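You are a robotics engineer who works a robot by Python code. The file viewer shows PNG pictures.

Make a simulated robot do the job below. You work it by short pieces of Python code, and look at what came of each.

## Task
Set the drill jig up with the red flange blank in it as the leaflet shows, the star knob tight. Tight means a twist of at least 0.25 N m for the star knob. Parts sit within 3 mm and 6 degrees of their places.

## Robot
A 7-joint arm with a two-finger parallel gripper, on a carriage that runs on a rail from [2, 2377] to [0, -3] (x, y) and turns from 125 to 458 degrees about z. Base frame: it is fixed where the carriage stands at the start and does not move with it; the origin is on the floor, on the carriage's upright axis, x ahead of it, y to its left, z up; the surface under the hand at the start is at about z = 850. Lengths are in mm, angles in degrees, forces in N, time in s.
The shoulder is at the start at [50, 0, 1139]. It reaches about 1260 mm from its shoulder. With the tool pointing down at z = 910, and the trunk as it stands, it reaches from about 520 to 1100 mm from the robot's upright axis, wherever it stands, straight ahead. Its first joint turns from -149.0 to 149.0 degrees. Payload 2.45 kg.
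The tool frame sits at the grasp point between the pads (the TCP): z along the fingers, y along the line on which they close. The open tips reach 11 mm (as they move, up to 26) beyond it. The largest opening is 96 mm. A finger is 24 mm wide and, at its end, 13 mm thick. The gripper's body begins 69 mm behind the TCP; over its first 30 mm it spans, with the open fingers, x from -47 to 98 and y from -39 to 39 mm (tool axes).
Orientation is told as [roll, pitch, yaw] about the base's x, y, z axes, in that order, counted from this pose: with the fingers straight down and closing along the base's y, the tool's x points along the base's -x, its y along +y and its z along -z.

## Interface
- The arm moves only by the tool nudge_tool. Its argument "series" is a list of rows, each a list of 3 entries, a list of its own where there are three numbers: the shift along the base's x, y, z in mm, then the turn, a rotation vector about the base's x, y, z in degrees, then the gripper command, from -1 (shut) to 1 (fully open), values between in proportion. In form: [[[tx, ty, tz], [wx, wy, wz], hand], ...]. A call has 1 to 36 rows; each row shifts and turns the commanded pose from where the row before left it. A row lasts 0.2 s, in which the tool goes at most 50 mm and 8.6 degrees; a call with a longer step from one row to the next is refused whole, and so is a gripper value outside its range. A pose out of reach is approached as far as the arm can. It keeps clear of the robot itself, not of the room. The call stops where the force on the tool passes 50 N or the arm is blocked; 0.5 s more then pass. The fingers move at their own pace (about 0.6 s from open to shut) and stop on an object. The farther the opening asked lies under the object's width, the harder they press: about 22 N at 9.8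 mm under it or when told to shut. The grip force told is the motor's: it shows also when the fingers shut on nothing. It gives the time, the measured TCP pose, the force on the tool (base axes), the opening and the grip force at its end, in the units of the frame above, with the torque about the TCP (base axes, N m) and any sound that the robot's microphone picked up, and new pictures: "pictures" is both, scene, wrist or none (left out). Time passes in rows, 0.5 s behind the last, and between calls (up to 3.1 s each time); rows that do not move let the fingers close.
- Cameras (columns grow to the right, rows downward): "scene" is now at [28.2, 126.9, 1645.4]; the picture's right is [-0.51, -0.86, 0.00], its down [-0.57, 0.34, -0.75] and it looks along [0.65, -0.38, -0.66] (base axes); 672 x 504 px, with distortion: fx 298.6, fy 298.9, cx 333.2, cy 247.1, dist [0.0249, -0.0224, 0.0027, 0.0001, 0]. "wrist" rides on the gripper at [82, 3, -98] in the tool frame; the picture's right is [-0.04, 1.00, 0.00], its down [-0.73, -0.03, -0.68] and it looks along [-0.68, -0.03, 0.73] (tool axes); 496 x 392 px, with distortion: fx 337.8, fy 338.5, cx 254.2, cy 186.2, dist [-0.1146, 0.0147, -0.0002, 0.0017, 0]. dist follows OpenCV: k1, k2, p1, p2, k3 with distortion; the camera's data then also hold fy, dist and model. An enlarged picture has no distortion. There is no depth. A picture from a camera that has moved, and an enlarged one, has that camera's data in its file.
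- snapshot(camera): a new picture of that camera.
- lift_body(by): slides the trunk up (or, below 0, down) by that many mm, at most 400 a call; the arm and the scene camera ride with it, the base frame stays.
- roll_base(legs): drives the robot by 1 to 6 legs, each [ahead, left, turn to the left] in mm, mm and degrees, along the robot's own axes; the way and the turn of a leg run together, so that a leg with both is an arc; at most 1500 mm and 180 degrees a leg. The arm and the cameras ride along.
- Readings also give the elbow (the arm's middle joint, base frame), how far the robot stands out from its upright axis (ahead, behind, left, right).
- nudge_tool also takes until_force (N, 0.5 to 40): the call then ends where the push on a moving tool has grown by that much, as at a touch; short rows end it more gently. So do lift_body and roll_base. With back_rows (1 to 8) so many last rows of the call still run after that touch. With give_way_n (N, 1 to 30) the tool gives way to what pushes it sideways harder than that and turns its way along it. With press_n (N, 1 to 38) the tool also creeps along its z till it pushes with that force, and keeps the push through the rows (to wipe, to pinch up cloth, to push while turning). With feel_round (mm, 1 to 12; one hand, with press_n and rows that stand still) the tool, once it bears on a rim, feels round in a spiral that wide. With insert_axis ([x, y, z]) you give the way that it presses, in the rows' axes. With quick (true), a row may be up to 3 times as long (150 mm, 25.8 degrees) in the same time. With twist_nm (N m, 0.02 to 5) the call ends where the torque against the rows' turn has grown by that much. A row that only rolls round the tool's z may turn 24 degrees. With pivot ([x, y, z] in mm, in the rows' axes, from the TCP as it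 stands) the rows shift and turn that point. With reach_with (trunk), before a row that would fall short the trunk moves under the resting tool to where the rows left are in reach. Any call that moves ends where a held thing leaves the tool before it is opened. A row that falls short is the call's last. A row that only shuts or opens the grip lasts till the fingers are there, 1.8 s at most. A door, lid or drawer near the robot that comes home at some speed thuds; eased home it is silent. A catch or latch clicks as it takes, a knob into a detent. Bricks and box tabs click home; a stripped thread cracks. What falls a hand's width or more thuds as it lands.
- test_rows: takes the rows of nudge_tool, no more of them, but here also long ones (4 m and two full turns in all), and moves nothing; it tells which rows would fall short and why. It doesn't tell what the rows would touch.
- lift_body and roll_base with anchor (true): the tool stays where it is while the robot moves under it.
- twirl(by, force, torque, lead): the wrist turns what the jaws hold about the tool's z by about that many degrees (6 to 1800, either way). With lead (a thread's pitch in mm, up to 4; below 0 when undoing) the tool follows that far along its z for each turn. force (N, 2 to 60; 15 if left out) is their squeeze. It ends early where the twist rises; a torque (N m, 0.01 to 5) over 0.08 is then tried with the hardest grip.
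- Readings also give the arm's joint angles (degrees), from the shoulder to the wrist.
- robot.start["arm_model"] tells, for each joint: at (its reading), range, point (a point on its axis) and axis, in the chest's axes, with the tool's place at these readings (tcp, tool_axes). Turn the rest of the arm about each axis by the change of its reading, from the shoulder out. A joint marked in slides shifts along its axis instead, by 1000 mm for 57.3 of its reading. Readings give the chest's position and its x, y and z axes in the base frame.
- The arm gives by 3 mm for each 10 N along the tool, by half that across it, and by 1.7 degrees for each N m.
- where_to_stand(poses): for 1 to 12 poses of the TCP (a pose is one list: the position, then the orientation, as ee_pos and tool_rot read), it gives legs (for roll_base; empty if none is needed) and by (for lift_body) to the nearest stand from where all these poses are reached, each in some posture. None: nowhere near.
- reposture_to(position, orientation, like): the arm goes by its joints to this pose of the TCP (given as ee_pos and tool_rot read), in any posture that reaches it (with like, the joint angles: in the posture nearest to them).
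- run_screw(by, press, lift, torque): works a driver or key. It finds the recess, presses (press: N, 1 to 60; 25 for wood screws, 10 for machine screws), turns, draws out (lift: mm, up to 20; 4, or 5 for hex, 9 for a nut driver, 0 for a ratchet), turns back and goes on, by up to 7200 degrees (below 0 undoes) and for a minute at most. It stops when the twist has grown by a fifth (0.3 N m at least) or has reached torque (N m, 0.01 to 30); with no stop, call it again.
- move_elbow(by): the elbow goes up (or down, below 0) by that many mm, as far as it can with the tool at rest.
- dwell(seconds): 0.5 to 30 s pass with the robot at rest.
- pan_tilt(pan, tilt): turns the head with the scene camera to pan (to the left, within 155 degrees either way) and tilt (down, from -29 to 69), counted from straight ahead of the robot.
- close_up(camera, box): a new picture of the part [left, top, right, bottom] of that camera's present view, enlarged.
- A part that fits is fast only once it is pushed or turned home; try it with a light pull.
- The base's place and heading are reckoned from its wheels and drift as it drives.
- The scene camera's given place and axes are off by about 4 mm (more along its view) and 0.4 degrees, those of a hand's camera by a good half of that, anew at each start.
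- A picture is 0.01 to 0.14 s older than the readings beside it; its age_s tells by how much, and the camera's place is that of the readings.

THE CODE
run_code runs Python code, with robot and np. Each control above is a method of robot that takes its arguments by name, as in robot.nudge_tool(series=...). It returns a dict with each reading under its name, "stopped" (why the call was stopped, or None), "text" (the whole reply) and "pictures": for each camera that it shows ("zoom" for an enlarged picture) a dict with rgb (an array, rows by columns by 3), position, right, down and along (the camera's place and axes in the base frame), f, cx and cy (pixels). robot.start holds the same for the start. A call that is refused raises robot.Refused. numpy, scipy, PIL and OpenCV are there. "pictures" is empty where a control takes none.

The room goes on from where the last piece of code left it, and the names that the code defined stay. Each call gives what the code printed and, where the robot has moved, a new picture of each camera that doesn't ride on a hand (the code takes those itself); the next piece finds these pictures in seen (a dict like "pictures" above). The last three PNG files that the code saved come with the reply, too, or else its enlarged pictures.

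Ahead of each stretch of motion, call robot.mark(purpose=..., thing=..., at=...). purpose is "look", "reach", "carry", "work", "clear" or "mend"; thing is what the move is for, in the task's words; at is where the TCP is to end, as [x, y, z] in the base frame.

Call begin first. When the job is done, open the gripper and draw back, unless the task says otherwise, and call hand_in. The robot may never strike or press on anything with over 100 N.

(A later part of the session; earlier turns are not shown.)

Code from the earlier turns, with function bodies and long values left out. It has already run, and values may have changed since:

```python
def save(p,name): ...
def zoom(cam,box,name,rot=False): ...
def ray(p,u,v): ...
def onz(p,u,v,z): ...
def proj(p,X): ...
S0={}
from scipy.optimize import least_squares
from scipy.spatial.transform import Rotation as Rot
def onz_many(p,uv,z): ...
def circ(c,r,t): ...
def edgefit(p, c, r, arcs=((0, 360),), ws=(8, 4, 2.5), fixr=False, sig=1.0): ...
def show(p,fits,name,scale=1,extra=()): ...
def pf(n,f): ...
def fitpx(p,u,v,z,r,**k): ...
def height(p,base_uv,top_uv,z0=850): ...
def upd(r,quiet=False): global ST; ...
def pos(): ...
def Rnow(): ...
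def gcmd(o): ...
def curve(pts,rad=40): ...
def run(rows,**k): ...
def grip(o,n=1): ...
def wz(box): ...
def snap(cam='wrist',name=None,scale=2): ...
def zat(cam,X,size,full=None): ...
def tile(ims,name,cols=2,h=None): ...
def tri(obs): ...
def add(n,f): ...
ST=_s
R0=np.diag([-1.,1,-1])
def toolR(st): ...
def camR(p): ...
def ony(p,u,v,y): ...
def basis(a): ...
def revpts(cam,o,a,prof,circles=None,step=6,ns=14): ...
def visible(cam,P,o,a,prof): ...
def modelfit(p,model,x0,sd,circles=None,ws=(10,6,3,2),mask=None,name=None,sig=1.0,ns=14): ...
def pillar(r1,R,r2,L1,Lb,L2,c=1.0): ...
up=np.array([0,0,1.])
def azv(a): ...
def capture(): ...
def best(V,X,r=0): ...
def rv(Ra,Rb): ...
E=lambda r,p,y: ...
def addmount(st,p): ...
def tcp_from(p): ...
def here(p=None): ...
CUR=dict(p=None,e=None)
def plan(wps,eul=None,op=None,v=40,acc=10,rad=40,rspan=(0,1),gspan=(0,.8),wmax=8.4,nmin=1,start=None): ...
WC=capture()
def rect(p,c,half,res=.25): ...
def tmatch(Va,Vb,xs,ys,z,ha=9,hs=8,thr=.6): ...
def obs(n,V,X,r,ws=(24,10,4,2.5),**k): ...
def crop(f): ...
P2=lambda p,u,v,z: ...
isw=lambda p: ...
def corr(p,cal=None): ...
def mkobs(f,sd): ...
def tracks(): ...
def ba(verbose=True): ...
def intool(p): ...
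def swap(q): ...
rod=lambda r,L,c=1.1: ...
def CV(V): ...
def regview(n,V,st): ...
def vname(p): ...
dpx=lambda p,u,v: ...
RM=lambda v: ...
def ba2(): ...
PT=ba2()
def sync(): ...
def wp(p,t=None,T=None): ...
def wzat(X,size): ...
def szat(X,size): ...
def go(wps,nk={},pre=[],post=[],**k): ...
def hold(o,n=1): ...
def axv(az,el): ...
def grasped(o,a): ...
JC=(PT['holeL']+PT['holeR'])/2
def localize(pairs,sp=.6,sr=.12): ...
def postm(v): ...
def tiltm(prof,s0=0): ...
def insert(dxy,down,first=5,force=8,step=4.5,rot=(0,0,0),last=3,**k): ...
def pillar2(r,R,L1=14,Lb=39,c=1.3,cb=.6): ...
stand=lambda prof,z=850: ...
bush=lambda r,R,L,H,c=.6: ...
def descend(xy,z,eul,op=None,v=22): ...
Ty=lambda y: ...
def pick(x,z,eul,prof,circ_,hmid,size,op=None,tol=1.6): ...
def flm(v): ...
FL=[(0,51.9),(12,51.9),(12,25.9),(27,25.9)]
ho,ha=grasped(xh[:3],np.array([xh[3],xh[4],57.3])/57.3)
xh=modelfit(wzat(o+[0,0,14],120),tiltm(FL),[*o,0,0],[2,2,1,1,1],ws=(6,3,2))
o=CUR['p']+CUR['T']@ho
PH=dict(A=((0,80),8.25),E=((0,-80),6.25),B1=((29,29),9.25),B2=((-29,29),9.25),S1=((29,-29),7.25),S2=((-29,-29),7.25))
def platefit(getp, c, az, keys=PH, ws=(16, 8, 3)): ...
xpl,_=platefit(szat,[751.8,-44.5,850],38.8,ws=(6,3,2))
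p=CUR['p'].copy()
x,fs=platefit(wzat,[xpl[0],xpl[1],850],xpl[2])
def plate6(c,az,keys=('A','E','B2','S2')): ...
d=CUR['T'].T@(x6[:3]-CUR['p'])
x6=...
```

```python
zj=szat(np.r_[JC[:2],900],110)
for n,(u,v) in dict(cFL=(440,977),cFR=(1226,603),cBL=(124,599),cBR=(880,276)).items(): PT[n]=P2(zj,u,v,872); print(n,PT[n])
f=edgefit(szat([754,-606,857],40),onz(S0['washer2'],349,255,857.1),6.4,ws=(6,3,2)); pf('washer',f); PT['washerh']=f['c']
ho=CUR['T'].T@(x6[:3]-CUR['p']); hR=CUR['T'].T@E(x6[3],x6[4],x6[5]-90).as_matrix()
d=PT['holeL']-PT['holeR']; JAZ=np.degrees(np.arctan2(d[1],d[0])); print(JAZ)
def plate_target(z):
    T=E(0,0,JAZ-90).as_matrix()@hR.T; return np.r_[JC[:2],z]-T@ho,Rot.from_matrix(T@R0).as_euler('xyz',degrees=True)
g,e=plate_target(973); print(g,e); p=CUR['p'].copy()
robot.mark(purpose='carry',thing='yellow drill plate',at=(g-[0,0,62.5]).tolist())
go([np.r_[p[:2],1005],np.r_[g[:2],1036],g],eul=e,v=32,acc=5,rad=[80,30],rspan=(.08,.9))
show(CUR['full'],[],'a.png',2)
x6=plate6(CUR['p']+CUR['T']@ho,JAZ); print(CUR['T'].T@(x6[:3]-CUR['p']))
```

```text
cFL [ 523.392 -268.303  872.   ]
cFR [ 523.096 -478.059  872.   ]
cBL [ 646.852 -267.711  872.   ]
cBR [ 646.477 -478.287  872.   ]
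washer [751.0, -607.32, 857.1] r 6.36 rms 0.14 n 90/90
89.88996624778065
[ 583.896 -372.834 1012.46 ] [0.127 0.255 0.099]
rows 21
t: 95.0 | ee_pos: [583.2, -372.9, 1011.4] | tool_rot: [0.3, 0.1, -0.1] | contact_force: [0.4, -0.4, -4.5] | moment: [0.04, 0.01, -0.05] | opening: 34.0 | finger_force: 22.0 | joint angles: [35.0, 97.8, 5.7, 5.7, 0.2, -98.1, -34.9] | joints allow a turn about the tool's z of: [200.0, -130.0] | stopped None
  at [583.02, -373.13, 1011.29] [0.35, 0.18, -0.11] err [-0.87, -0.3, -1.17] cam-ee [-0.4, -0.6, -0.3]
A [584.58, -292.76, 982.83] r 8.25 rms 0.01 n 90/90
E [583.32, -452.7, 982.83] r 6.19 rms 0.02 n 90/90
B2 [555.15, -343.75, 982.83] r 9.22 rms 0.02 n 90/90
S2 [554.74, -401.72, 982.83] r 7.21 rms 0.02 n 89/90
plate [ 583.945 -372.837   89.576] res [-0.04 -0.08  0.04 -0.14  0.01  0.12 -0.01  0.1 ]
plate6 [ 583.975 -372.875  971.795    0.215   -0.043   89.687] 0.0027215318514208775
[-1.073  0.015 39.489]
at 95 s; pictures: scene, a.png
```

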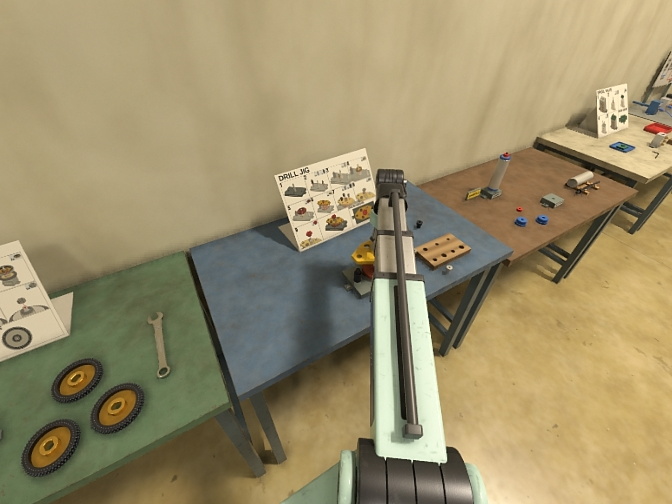

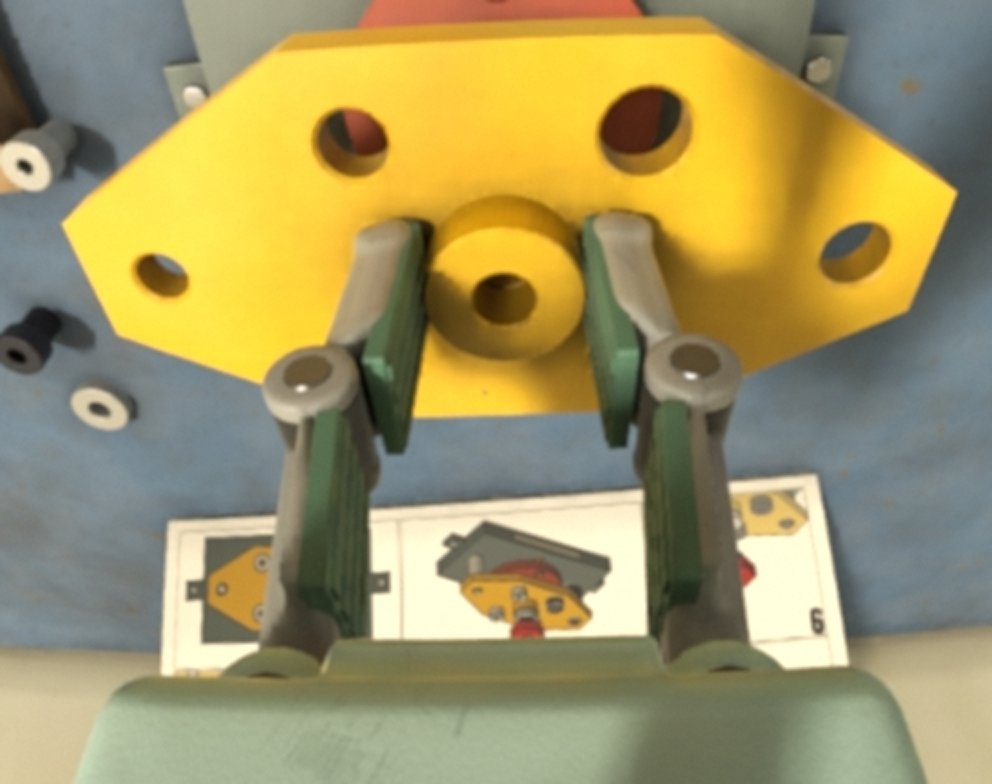

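```python
ho=CUR['T'].T@(x6[:3]-CUR['p']); hR=CUR['T'].T@E(x6[3],x6[4],x6[5]-90).as_matrix()
# left tab bolt: on the jig's long axis, seen by the scene camera
pb=corr(S0['baseL']); fb=edgefit(pb,onz(pb,143,369,862),4.3,ws=(4,2)); o_=pb['position']; d_=fb['c']-o_; PT['boltL']=o_+d_*(585.0-o_[0])/d_[0]; print(PT['boltL'],fb['r'])
prs=[]
for n,r in(('sb1h',3.1),('bb1h',4.7),('washerh',6.4),('boltL',4.3)):
    f=edgefit(wzat(PT[n],20),PT[n],r,ws=(12,6,3)); pf(n,f); prs.append((f,PT[n]))
tile([crop(f) for f,_ in prs]+[crop(fb)],'a.png',5)
localize(prs)
c=CUR['p']+CUR['T']@ho; print('plate centre',c,'JC',JC,Rot.from_matrix(CUR['T']@hR).as_euler('xyz',degrees=True))
X=c+CUR['T']@hR@np.array([0,80,11.]); f=edgefit(szat(X,60),X,8.2,ws=(6,3,2)); pf('A scene',f); print(X); show(f['p'],[f],'b.png');
```

```text
[ 585.    -255.309  860.556] 4.61087055325192
sb1h [596.76, -557.49, 879.24] r 3.15 rms 0.03 n 90/90
bb1h [690.69, -612.74, 879.36] r 4.73 rms 0.07 n 90/90
washerh [750.11, -606.82, 857.1] r 6.36 rms 0.10 n 90/90
boltL [584.2, -255.86, 860.56] r 4.57 rms 0.08 n 90/90
localized [583.45, -373.0, 1011.9] [0.38, 0.16, -0.14] shift [0.43, 0.13, 0.61, 0.03, -0.02, -0.03] res [0.05, 0.08, 0.07, 0.05]
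plate centre [ 584.42  -372.723  972.409] JC [ 584.773 -372.721  871.028] [ 0.241 -0.063 -0.348]
A scene [585.08, -292.06, 983.75] r 8.21 rms 0.06 n 90/90
[ 584.893 -292.771  983.746]
at 95 s; pictures: a.png, b.png
```

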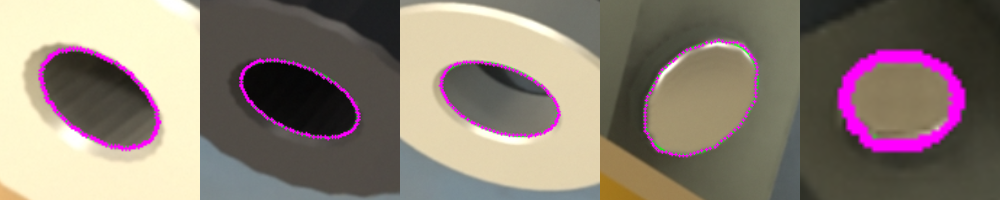

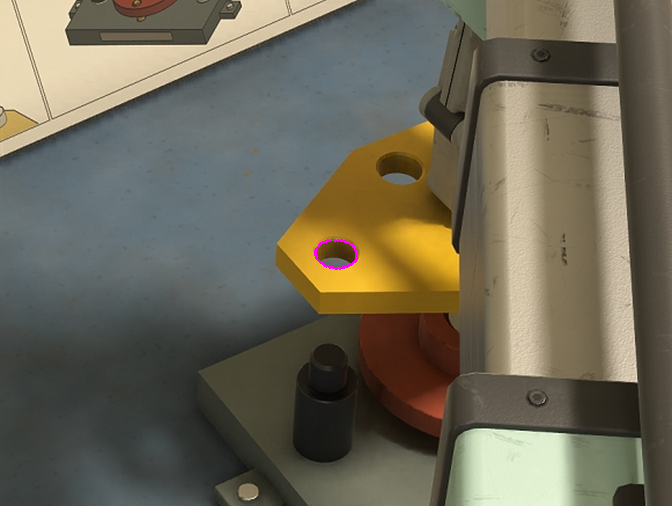

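```python
insert([.25,-.1],c[2]-910.2+2.2,first=6,step=4.5,force=10,rot=(-.2,0,.24))
o=CUR['p']+CUR['T']@ho; print(o)
show(CUR['full'],[],'a.png',2); save(szat([585,-300,910],70),'b.png')
```

```text
t: 98.6 | ee_pos: [583.2, -372.6, 950.8] | tool_rot: [0.1, 0.0, 0.5] | contact_force: [0.1, 0.0, 2.0] | moment: [0.11, 0.03, -0.02] | opening: 34.0 | finger_force: 22.0 | joint angles: [35.0, 92.4, 5.5, 5.5, 0.0, -92.5, -35.3] | joints allow a turn about the tool's z of: [200.0, -130.0] | stopped None
  at [583.28, -373.03, 950.09] [0.04, 0.06, 0.37] moved [-0.17, -0.04, -61.81]
[ 584.309 -372.98   910.598]
at 99 s; pictures: scene, a.png, b.png
```

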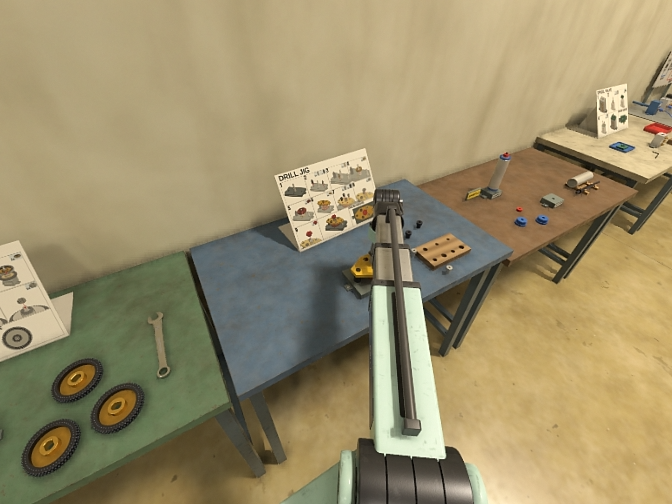

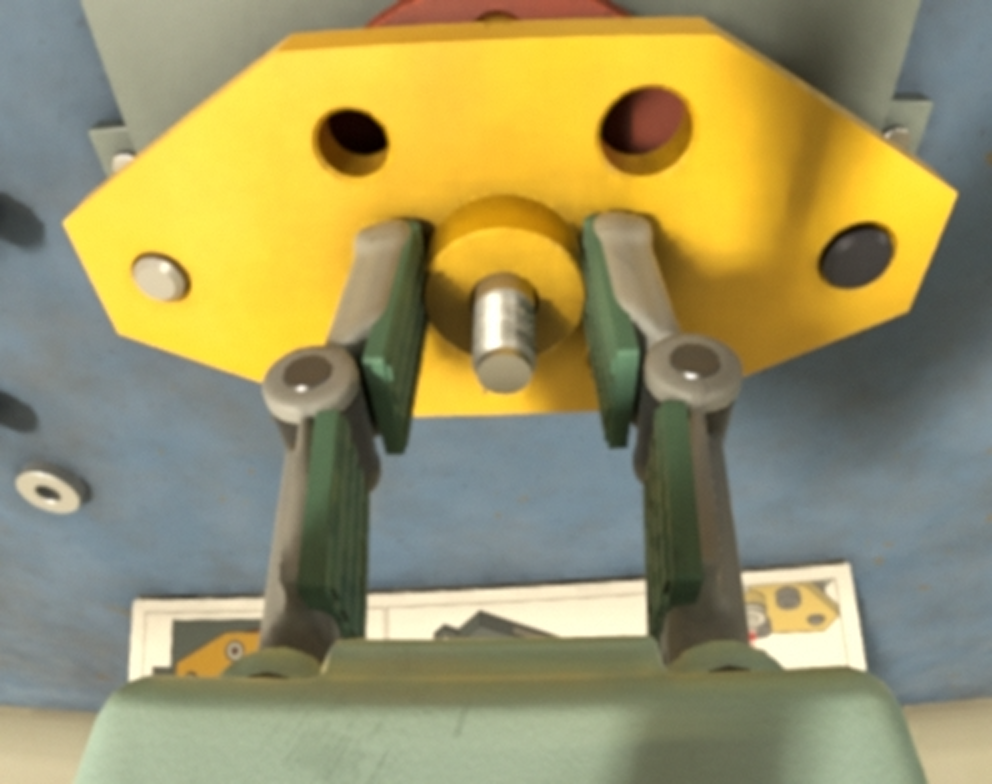

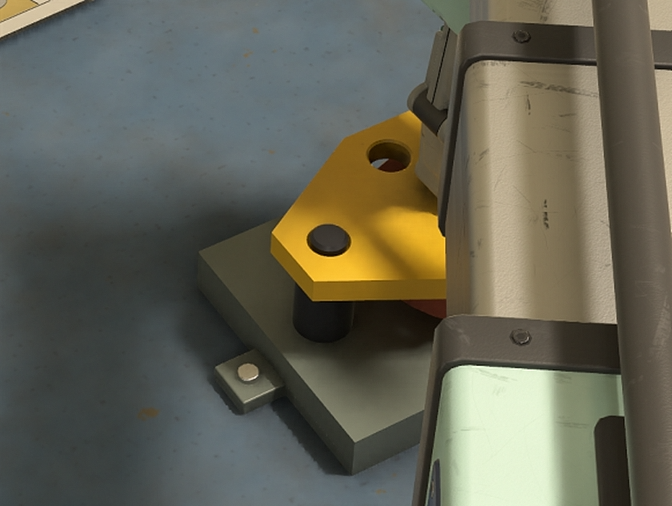

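```python
BB=bush(9,12.4,18,30.2); SB=bush(7,10.35,18,30.1); CB=[1,4,5]
ZP=922.6
def hole(n): return np.r_[JC[:2]+E(0,0,JAZ-90).as_matrix()[:2,:2]@PH[n][0],ZP-1]
def release(thing,op):
    robot.mark(purpose='clear',thing=thing,at=CUR['p'].tolist()); grip(op); sync()
def reach(thing,xy,yaw,op,zg,prof,circ_,ztop=1015,zh=938,size=45,hmid=15,zmid=975):
    p=CUR['p'].copy(); robot.mark(purpose='reach',thing=thing,at=[float(xy[0]),float(xy[1]),zg])
    go([np.r_[p[:2],ztop],[xy[0],xy[1],zmid],[xy[0],xy[1],zh]],eul=yaw,op=op,v=42,acc=8,rad=[28,40],gspan=(.3,.8),rspan=(.14,.92))
    show(CUR['full'],[],'a.png',2)
    return modelfit(wzat([xy[0],xy[1],850+hmid],size),stand(prof),xy[:2],[3,3],circles=circ_,name='b.png',ws=(16,8,4,2))
wc=corr(WC['full']); print([P2(wc,u,v,874) for u,v in((741,318),(936,428))])
release('yellow drill plate',46)
x=reach('black bushing',PT['bb1h'],25,40,896.2,BB,CB,ztop=1025,zmid=985)
```

```text
[array([ 609.825, -570.346,  874.   ]), array([ 500.856, -569.738,  874.   ])]
t: 100.0 | ee_pos: [583.3, -372.7, 950.9] | tool_rot: [0.1, 0.1, 0.5] | contact_force: [0.5, 0.0, 0.1] | mean force: [0.02, 0.39, -1.39] | moment: [-0.01, 0.01, 0.03] | opening: 46.0 | finger_force: 0.0 | joint angles: [34.9, 92.5, 5.5, 5.5, -0.1, -92.5, -35.3] | joints allow a turn about the tool's z of: [200.0, -130.0] | stopped None
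rows 14
t: 103.3 | ee_pos: [691.1, -613.6, 934.2] | tool_rot: [-0.3, -0.2, 24.7] | contact_force: [-0.3, 0.2, 0.0] | moment: [-0.03, 0.01, 0.03] | opening: 39.7 | finger_force: 0.1 | joint angles: [43.8, 90.8, 12.2, 12.2, 0.1, -90.4, -68.4] | joints allow a turn about the tool's z of: [240.0, -100.0] | stopped None
  at [691.35, -613.81, 934.05] [-0.32, -0.21, 24.65] err [-0.12, -0.73, -3.95] cam-ee [0.6, -0.5, -0.4]
fit [691.32, -613.14] med 0.55 px, inl 97/132
at 103 s; pictures: scene, a.png, b.png
```

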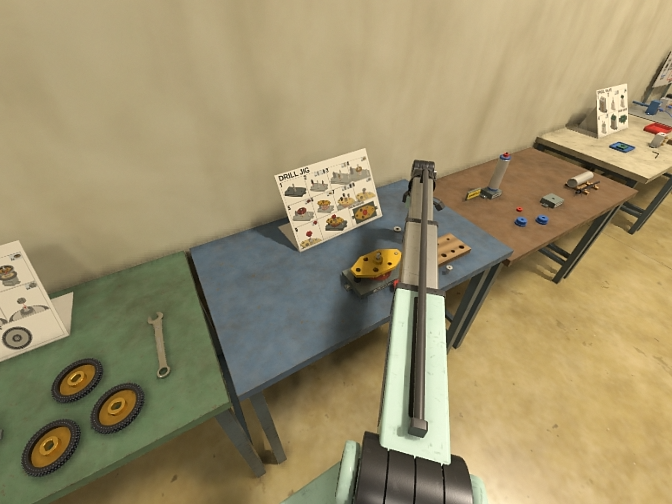

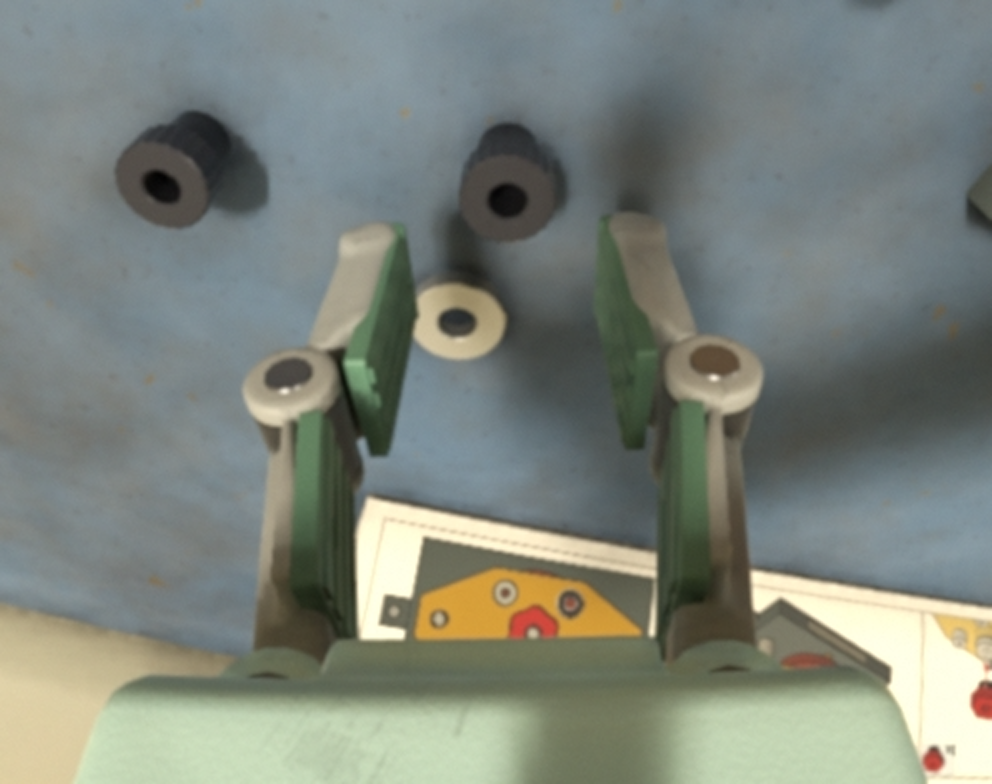

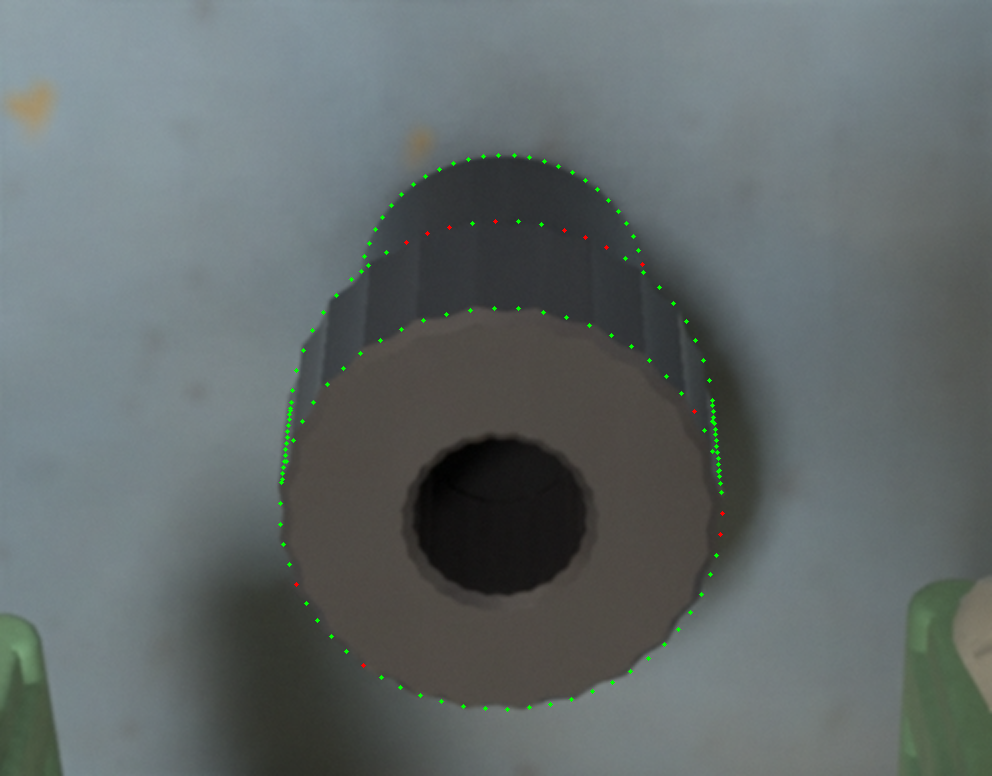

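```python
xs_,_=platefit(szat,[JC[0],JC[1],910.6],JAZ,keys=('B1','B2','S1','S2'),ws=(6,3,2))
save(szat(np.r_[JC[:2],910],120),'c.png')
ho,ha=pick(x,896.2,25,BB,CB,15,45)
```

```text
B1 [613.66, -343.34, 921.6] r 9.20 rms 0.05 n 90/90
B2 [555.68, -343.36, 921.6] r 9.21 rms 0.08 n 90/90
S1 [613.63, -401.36, 921.6] r 7.14 rms 0.25 n 68/90
S2 [555.74, -401.48, 921.6] r 7.16 rms 0.08 n 90/90
plate [ 584.678 -372.386   90.041] res [-0.   -0.02 -0.02 -0.05  0.07 -0.   -0.04  0.07]
rows 5
t: 104.7 | ee_pos: [691.0, -611.6, 896.7] | tool_rot: [0.1, 0.1, 25.2] | contact_force: [0.5, 0.2, -0.3] | moment: [0.0, 0.01, 0.0] | opening: 39.7 | finger_force: 0.0 | joint angles: [43.7, 88.4, 12.2, 12.3, 0.0, -88.5, -68.9] | joints allow a turn about the tool's z of: [240.0, -100.0] | stopped None
  at [690.7, -611.39, 896.94] [0.12, 0.11, 25.18] err [-0.62, 1.74, 0.74] cam-ee [-0.8, 0.5, 0.6]
fit [690.49, -611.93] med 0.72 px, inl 97/138
offset in tool [ 0.416 -0.397  0.   ]
t: 105.2 | ee_pos: [692.1, -612.4, 897.3] | tool_rot: [0.1, 0.1, 25.2] | contact_force: [-0.1, 0.6, 1.2] | mean force: [-0.06, 0.03, 0.21] | moment: [0.0, -0.02, -0.02] | opening: 23.2 | finger_force: 21.9 | joint angles: [43.7, 88.4, 12.2, 12.3, 0.0, -88.5, -68.8] | joints allow a turn about the tool's z of: [240.0, -100.0] | stopped None
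fit [692.56, -612.06, 849.71, 1.15, -1.39] med 0.51 px, inl 100/129
(array([-0.68 ,  0.246, 47.135]), array([-0.006, -0.029, -1.   ]))
at 105 s; pictures: scene, c.png, a.png
```

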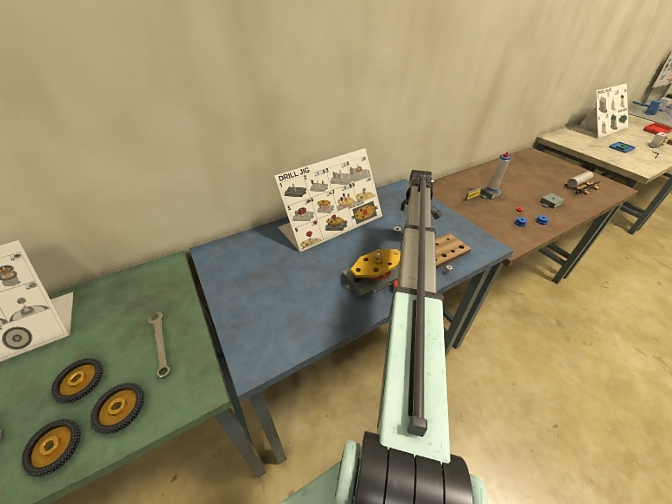

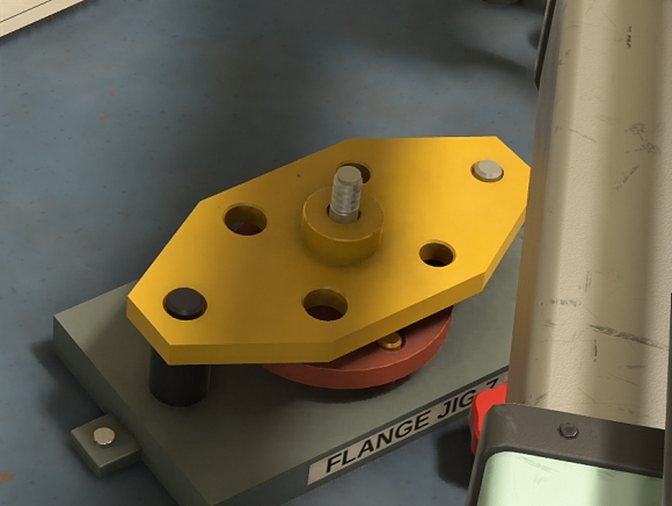

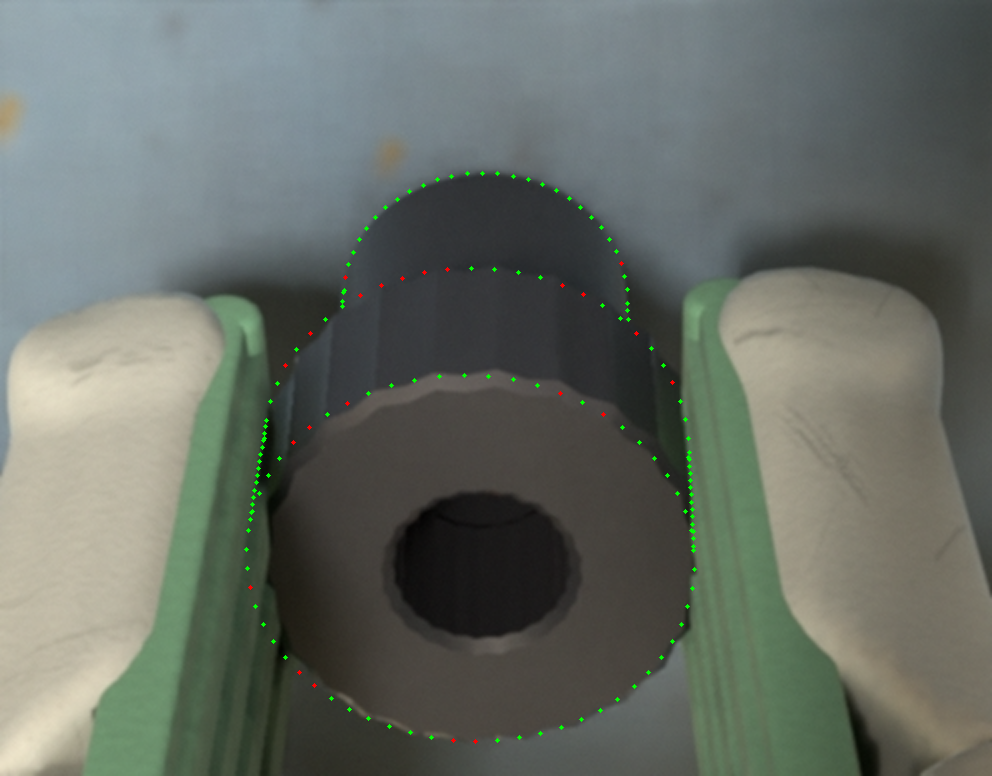

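```python
def carry_bush(thing,n,yaw,prof,zlift=1000):
    global xh,f
    h=hole(n); g=np.r_[h[:2],ZP+30]-Ty(yaw)@ho; p=CUR['p'].copy()
    robot.mark(purpose='carry',thing=thing,at=(g-[0,0,48]).tolist())
    go([np.r_[p[:2],zlift],np.r_[g[:2],1036],g],eul=yaw,v=38,acc=7,rad=[65,32],rspan=(.14,.92))
    show(CUR['full'],[],'a.png',2)
    o=CUR['p']+CUR['T']@ho; ty=CUR['T'][:,1]; R=prof[4][1]
    xh=modelfit(wzat(o+[0,0,15],45),tiltm(prof),[*o,0,0],[2,2,.2,.5,.5],circles=CB,ws=(12,6,3,2),mask=lambda P,q:np.abs((P-o)@ty)<R-1.5,name='b.png'); print(o)
    f=edgefit(wzat(h,30),h,PH[n][1],ws=(20,8,3));pf(n,f); print('offset',f['c'][:2]-xh[:2])
carry_bush('black bushing','B1',25,BB,1015)
```

```text
rows 16
t: 108.8 | ee_pos: [612.0, -344.0, 1001.3] | tool_rot: [0.1, 0.0, 25.2] | contact_force: [0.2, -0.8, -1.2] | moment: [-0.01, 0.01, 0.0] | opening: 23.2 | finger_force: 21.8 | joint angles: [31.5, 96.8, 5.8, 5.9, 0.0, -96.9, -56.6] | joints allow a turn about the tool's z of: [220.0, -110.0] | stopped None
  at [612.29, -344.08, 1000.78] [0.1, 0.07, 25.2] err [-1.02, 0.21, 1.04] cam-ee [0.7, -0.2, -1.3]
fit [613.13, -343.55, 953.34, -0.03, -0.13] med 0.27 px, inl 89/93
[ 612.716 -343.519  953.642]
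B1 [613.63, -344.0, 921.6] r 9.22 rms 0.02 n 78/90
offset [ 0.5   -0.446]
at 109 s; pictures: scene, a.png, b.png
```

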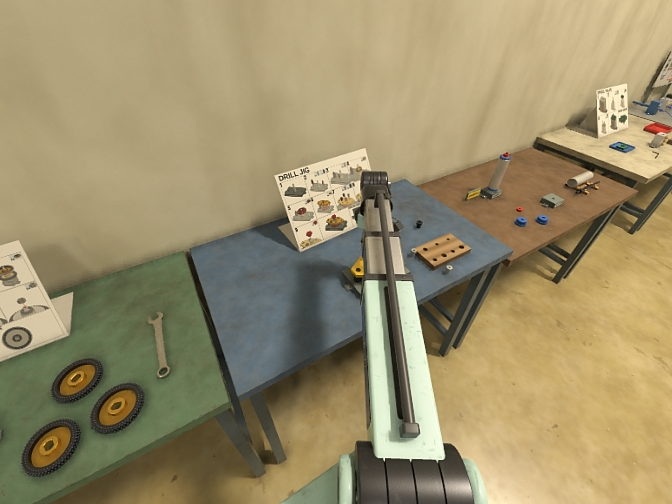

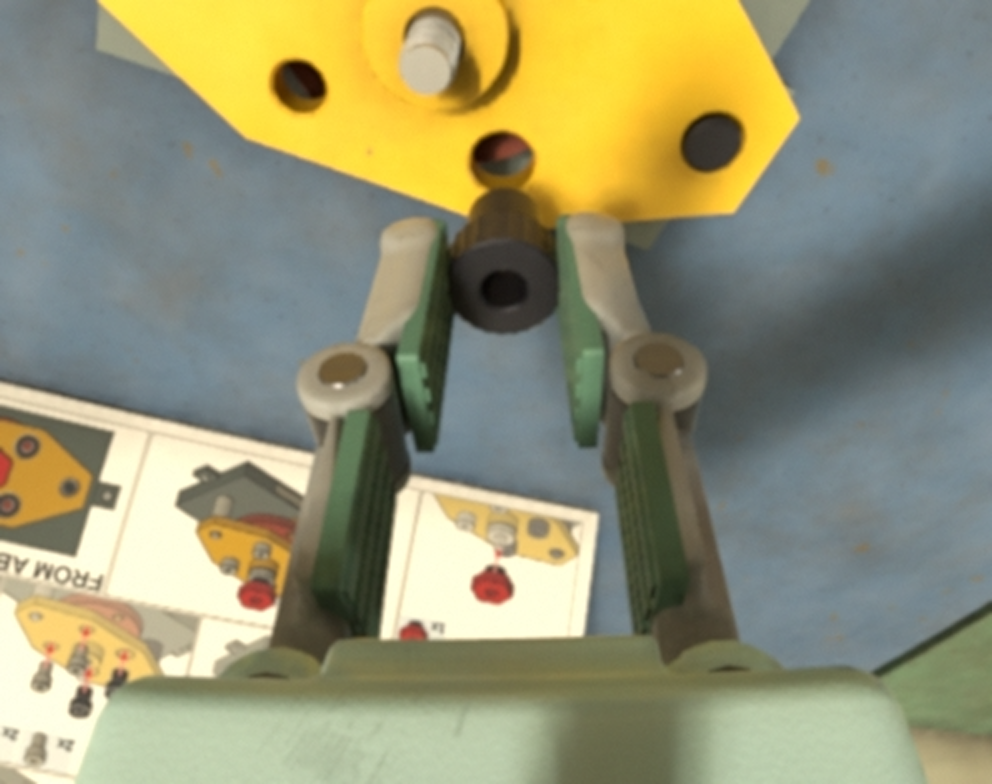

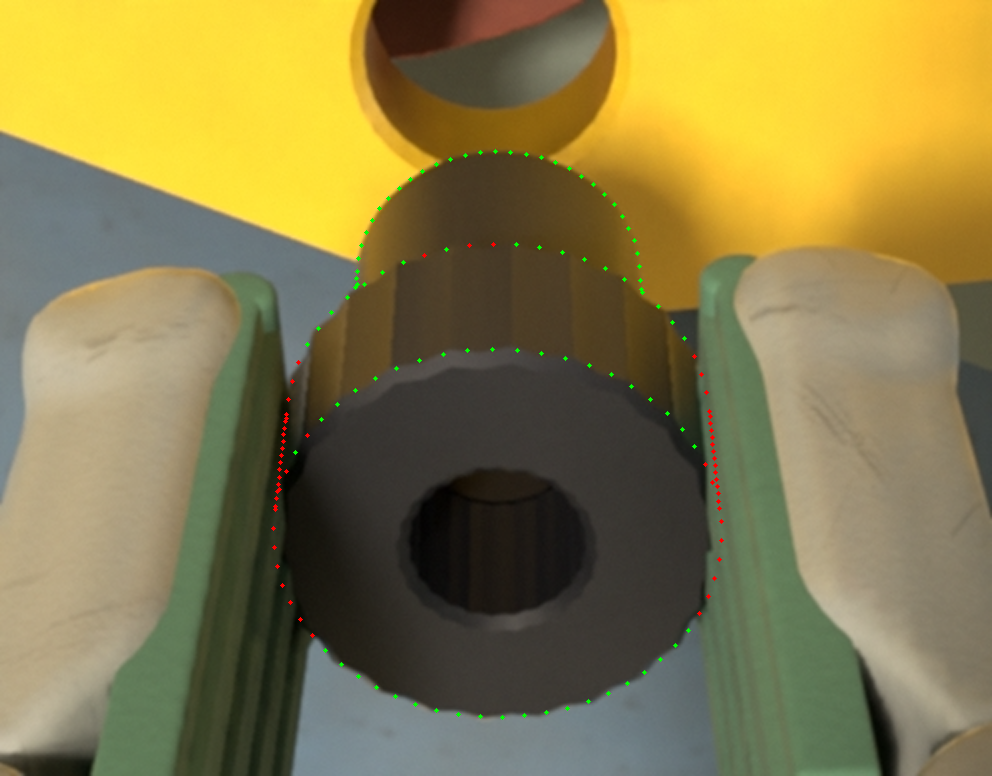

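```python
def seat_bush():
    insert(f['c'][:2]-xh[:2],xh[2]-(ZP-18)+1.6,first=9,step=5,force=6)
    o=CUR['p']+CUR['T']@ho; print('bottom',o,'want',ZP-18); save(wzat(o+[0,0,24],60),'c.png')
    return abs(o[2]-(ZP-18))<1.6
if seat_bush():
    release('black bushing',34)
    x=reach('silver bushing',PT['sb2'],25,34,896.2,SB,CB,ztop=1035,zmid=995,zh=942)
```

```text
t: 111.5 | ee_pos: [612.7, -344.1, 950.6] | tool_rot: [0.1, 0.1, 25.2] | contact_force: [0.2, -0.6, 0.6] | moment: [-0.04, -0.02, -0.03] | opening: 23.2 | finger_force: 21.9 | joint angles: [31.5, 92.5, 5.7, 5.8, 0.0, -92.6, -56.6] | joints allow a turn about the tool's z of: [220.0, -110.0] | stopped None
  at [612.9, -344.27, 950.77] [0.04, 0.11, 25.14] moved [0.61, -0.19, -50.01]
bottom [ 613.317 -343.76   903.635] want 904.6
t: 112.3 | ee_pos: [612.5, -344.2, 950.5] | tool_rot: [0.1, 0.1, 25.2] | contact_force: [0.4, -0.8, -0.1] | mean force: [0.05, -0.23, 0.78] | moment: [-0.01, 0.0, 0.03] | opening: 33.4 | finger_force: 0.0 | joint angles: [31.5, 92.4, 5.7, 5.8, 0.0, -92.5, -56.6] | joints allow a turn about the tool's z of: [220.0, -110.0] | stopped None
rows 15
t: 115.8 | ee_pos: [465.3, -605.3, 940.7] | tool_rot: [0.3, -0.2, 24.6] | contact_force: [-0.3, -0.7, 0.5] | moment: [0.0, 0.0, -0.04] | opening: 33.4 | finger_force: 0.0 | joint angles: [55.6, 91.5, 7.9, 7.9, 0.2, -91.7, -80.3] | joints allow a turn about the tool's z of: [250.0, -90.0] | stopped None
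  at [466.02, -605.6, 941.19] [0.26, -0.15, 24.63] err [0.07, -0.14, -0.81] cam-ee [1.8, -0.8, 1.2]
fit [466.28, -604.99] med 0.48 px, inl 125/135
at 116 s; pictures: scene, c.png, a.png, b.png
```

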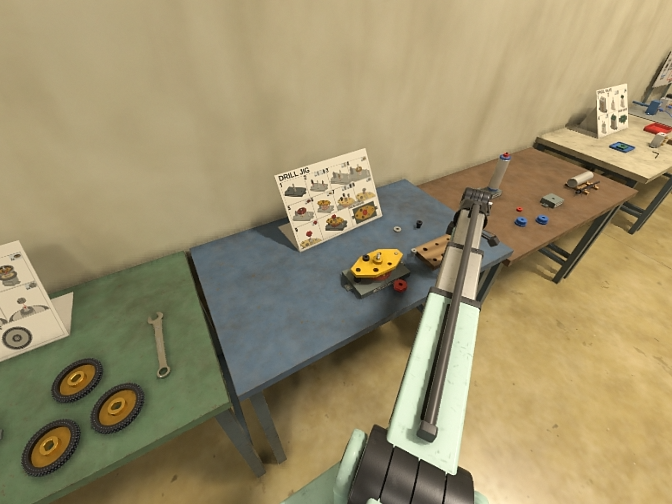

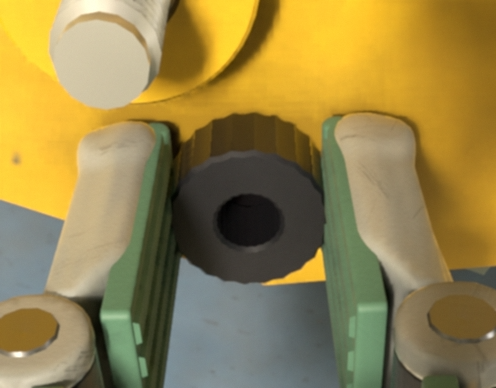

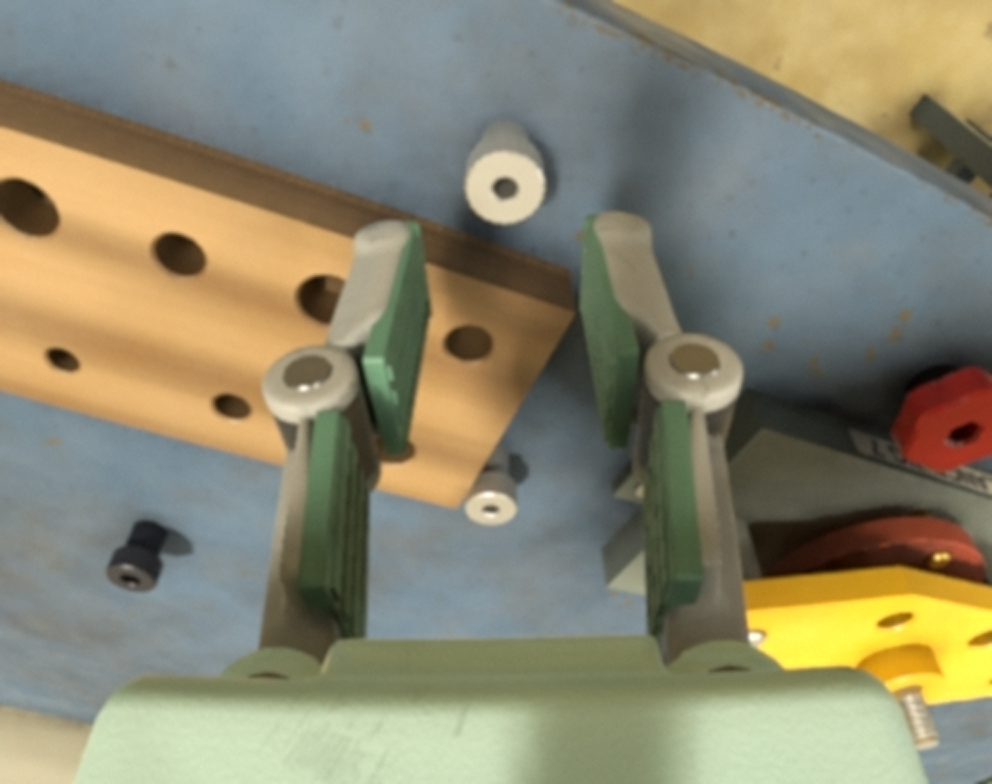

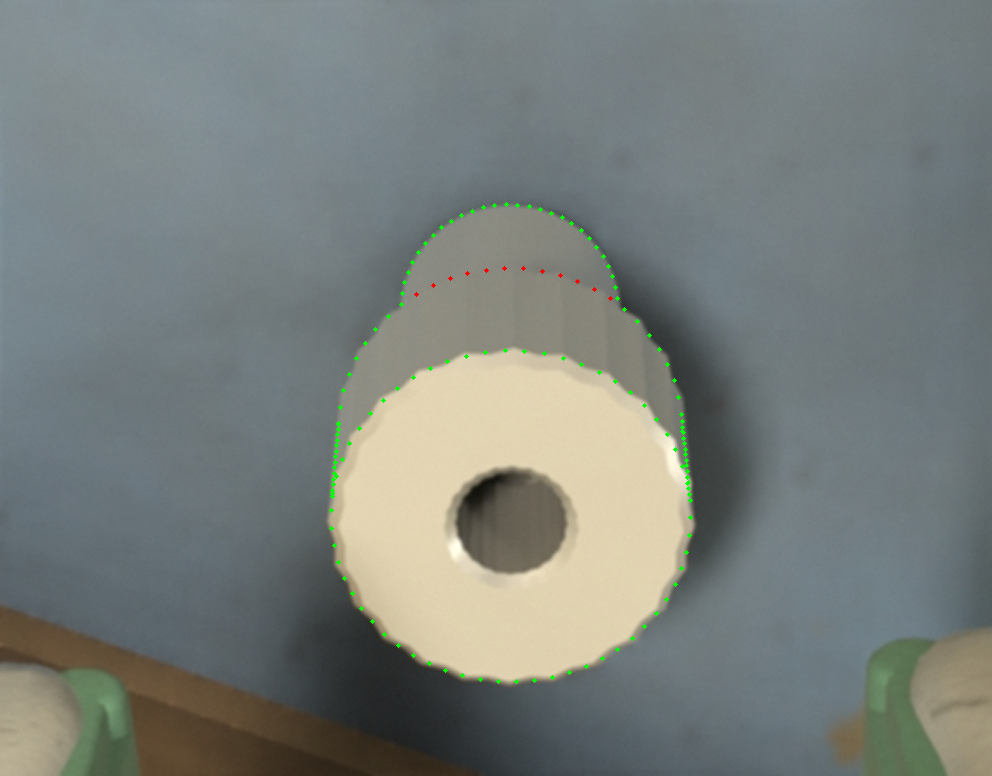

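```python
ho,ha=pick(x,896.0,25,SB,CB,15,45)
if ho is not None and 17<ST['opening']<22:
    carry_bush('silver bushing','S2',25,SB,995)
```

```text
rows 5
t: 117.1 | ee_pos: [467.5, -604.9, 895.7] | tool_rot: [-0.1, 0.3, 25.2] | contact_force: [0.1, 0.5, -0.3] | moment: [0.01, 0.01, -0.04] | opening: 33.4 | finger_force: 0.0 | joint angles: [55.3, 88.0, 7.9, 7.9, -0.3, -88.0, -80.5] | joints allow a turn about the tool's z of: [250.0, -90.0] | stopped None
  at [467.53, -605.37, 896.09] [-0.07, 0.3, 25.21] err [1.24, -0.38, 0.09] cam-ee [0.1, -1.2, 1.0]
fit [466.02, -605.39] med 0.45 px, inl 143/151
offset in tool [1.375 0.625 0.006]
t: 117.9 | ee_pos: [465.9, -605.3, 896.8] | tool_rot: [-0.1, 0.2, 25.2] | contact_force: [-0.4, -0.5, 0.7] | mean force: [0.18, -0.18, 0.06] | moment: [0.01, 0.0, 0.03] | opening: 21.0 | finger_force: 21.9 | joint angles: [55.4, 88.0, 7.9, 7.9, -0.3, -87.9, -80.6] | joints allow a turn about the tool's z of: [250.0, -90.0] | stopped None
fit [465.32, -605.22, 850.28, -0.04, -0.2] med 0.31 px, inl 131/146
(array([ 0.592,  0.082, 46.088]), array([ 0.007, -0.004, -1.   ]))
rows 14
t: 121.1 | ee_pos: [558.4, -402.4, 999.3] | tool_rot: [0.1, -0.1, 25.2] | contact_force: [-1.2, -0.2, -1.5] | moment: [0.01, 0.0, -0.02] | opening: 21.0 | finger_force: 22.1 | joint angles: [38.5, 96.7, 5.5, 5.5, 0.1, -96.7, -63.7] | joints allow a turn about the tool's z of: [230.0, -100.0] | stopped None
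  at [558.0, -402.36, 998.53] [0.06, -0.07, 25.19] err [1.71, -0.87, -0.16] cam-ee [-1.0, 0.1, -1.9]
fit [557.38, -402.48, 952.48, -0.23, -0.3] med 0.26 px, inl 88/91
[ 557.46  -402.468  952.439]
S2 [556.75, -402.59, 921.6] r 7.20 rms 0.02 n 90/90
offset [-0.629 -0.102]
at 121 s; pictures: scene, a.png, b.png
```

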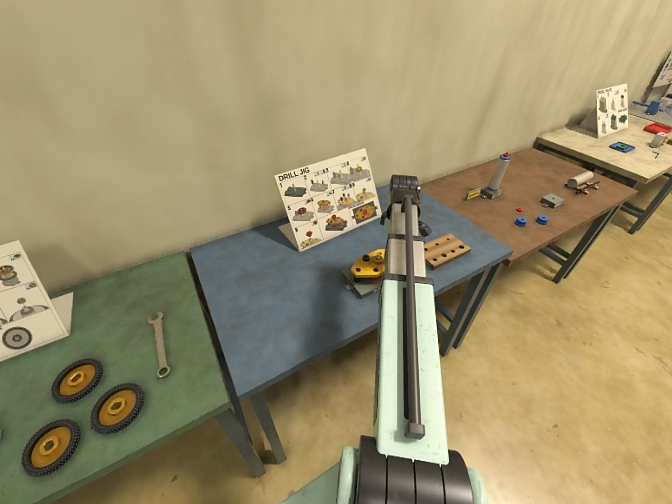

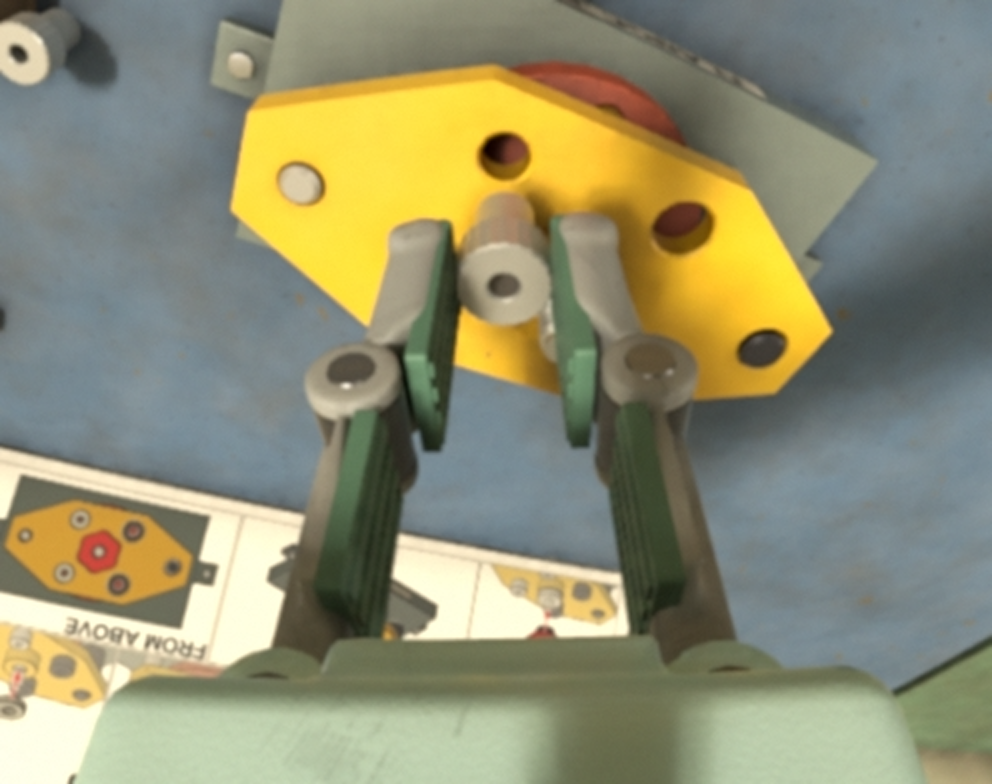

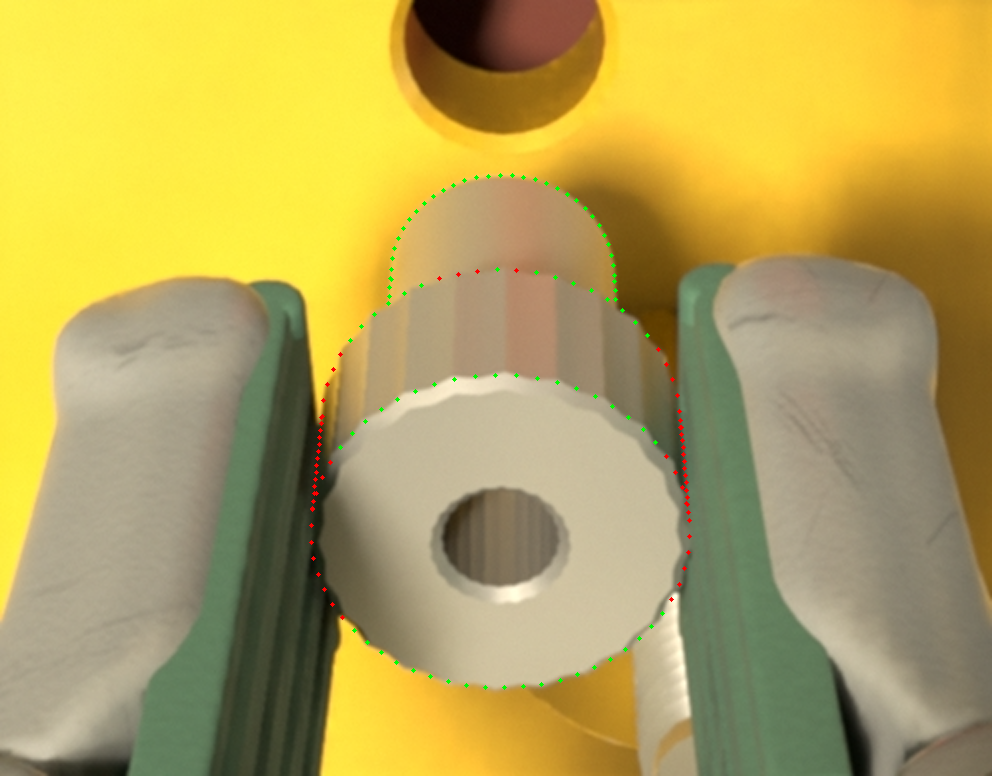

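```python
if seat_bush():
    release('silver bushing',32)
    x=reach('black bushing',PT['bb2h'],-35,40,896.2,BB,CB,ztop=1035,zmid=995,zh=942)
```

```text
t: 123.8 | ee_pos: [555.6, -401.3, 950.3] | tool_rot: [0.0, -0.1, 25.2] | contact_force: [0.0, 0.0, 1.9] | moment: [-0.02, 0.03, 0.0] | opening: 21.0 | finger_force: 21.8 | joint angles: [38.5, 92.5, 5.3, 5.4, 0.1, -92.5, -63.7] | joints allow a turn about the tool's z of: [230.0, -100.0] | stopped None
  at [555.54, -401.94, 950.58] [0.03, -0.05, 25.22] moved [-2.46, 0.42, -47.95]
bottom [ 554.995 -402.079  904.489] want 904.6
t: 124.6 | ee_pos: [556.1, -402.2, 949.6] | tool_rot: [0.0, -0.1, 25.2] | contact_force: [0.1, 0.0, 0.1] | mean force: [-0.17, -0.21, 1.45] | moment: [0.0, -0.02, -0.05] | opening: 31.7 | finger_force: 0.0 | joint angles: [38.5, 92.4, 5.3, 5.4, 0.1, -92.4, -63.7] | joints allow a turn about the tool's z of: [230.0, -100.0] | stopped None
rows 16
t: 128.2 | ee_pos: [718.8, -697.7, 942.0] | tool_rot: [-0.1, 0.0, -35.1] | contact_force: [-0.3, 0.6, 0.2] | moment: [-0.02, 0.02, 0.02] | opening: 40.0 | finger_force: 0.1 | joint angles: [46.2, 91.2, 14.5, 14.5, -0.1, -91.1, -11.0] | joints allow a turn about the tool's z of: [180.0, -160.0] | stopped None
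  at [719.11, -697.35, 941.44] [-0.1, -0.03, -35.16] err [-1.22, 0.03, -0.56] cam-ee [0.8, 0.9, -1.4]
fit [719.63, -696.69] med 0.71 px, inl 90/124
at 128 s; pictures: scene, c.png, a.png, b.png
```

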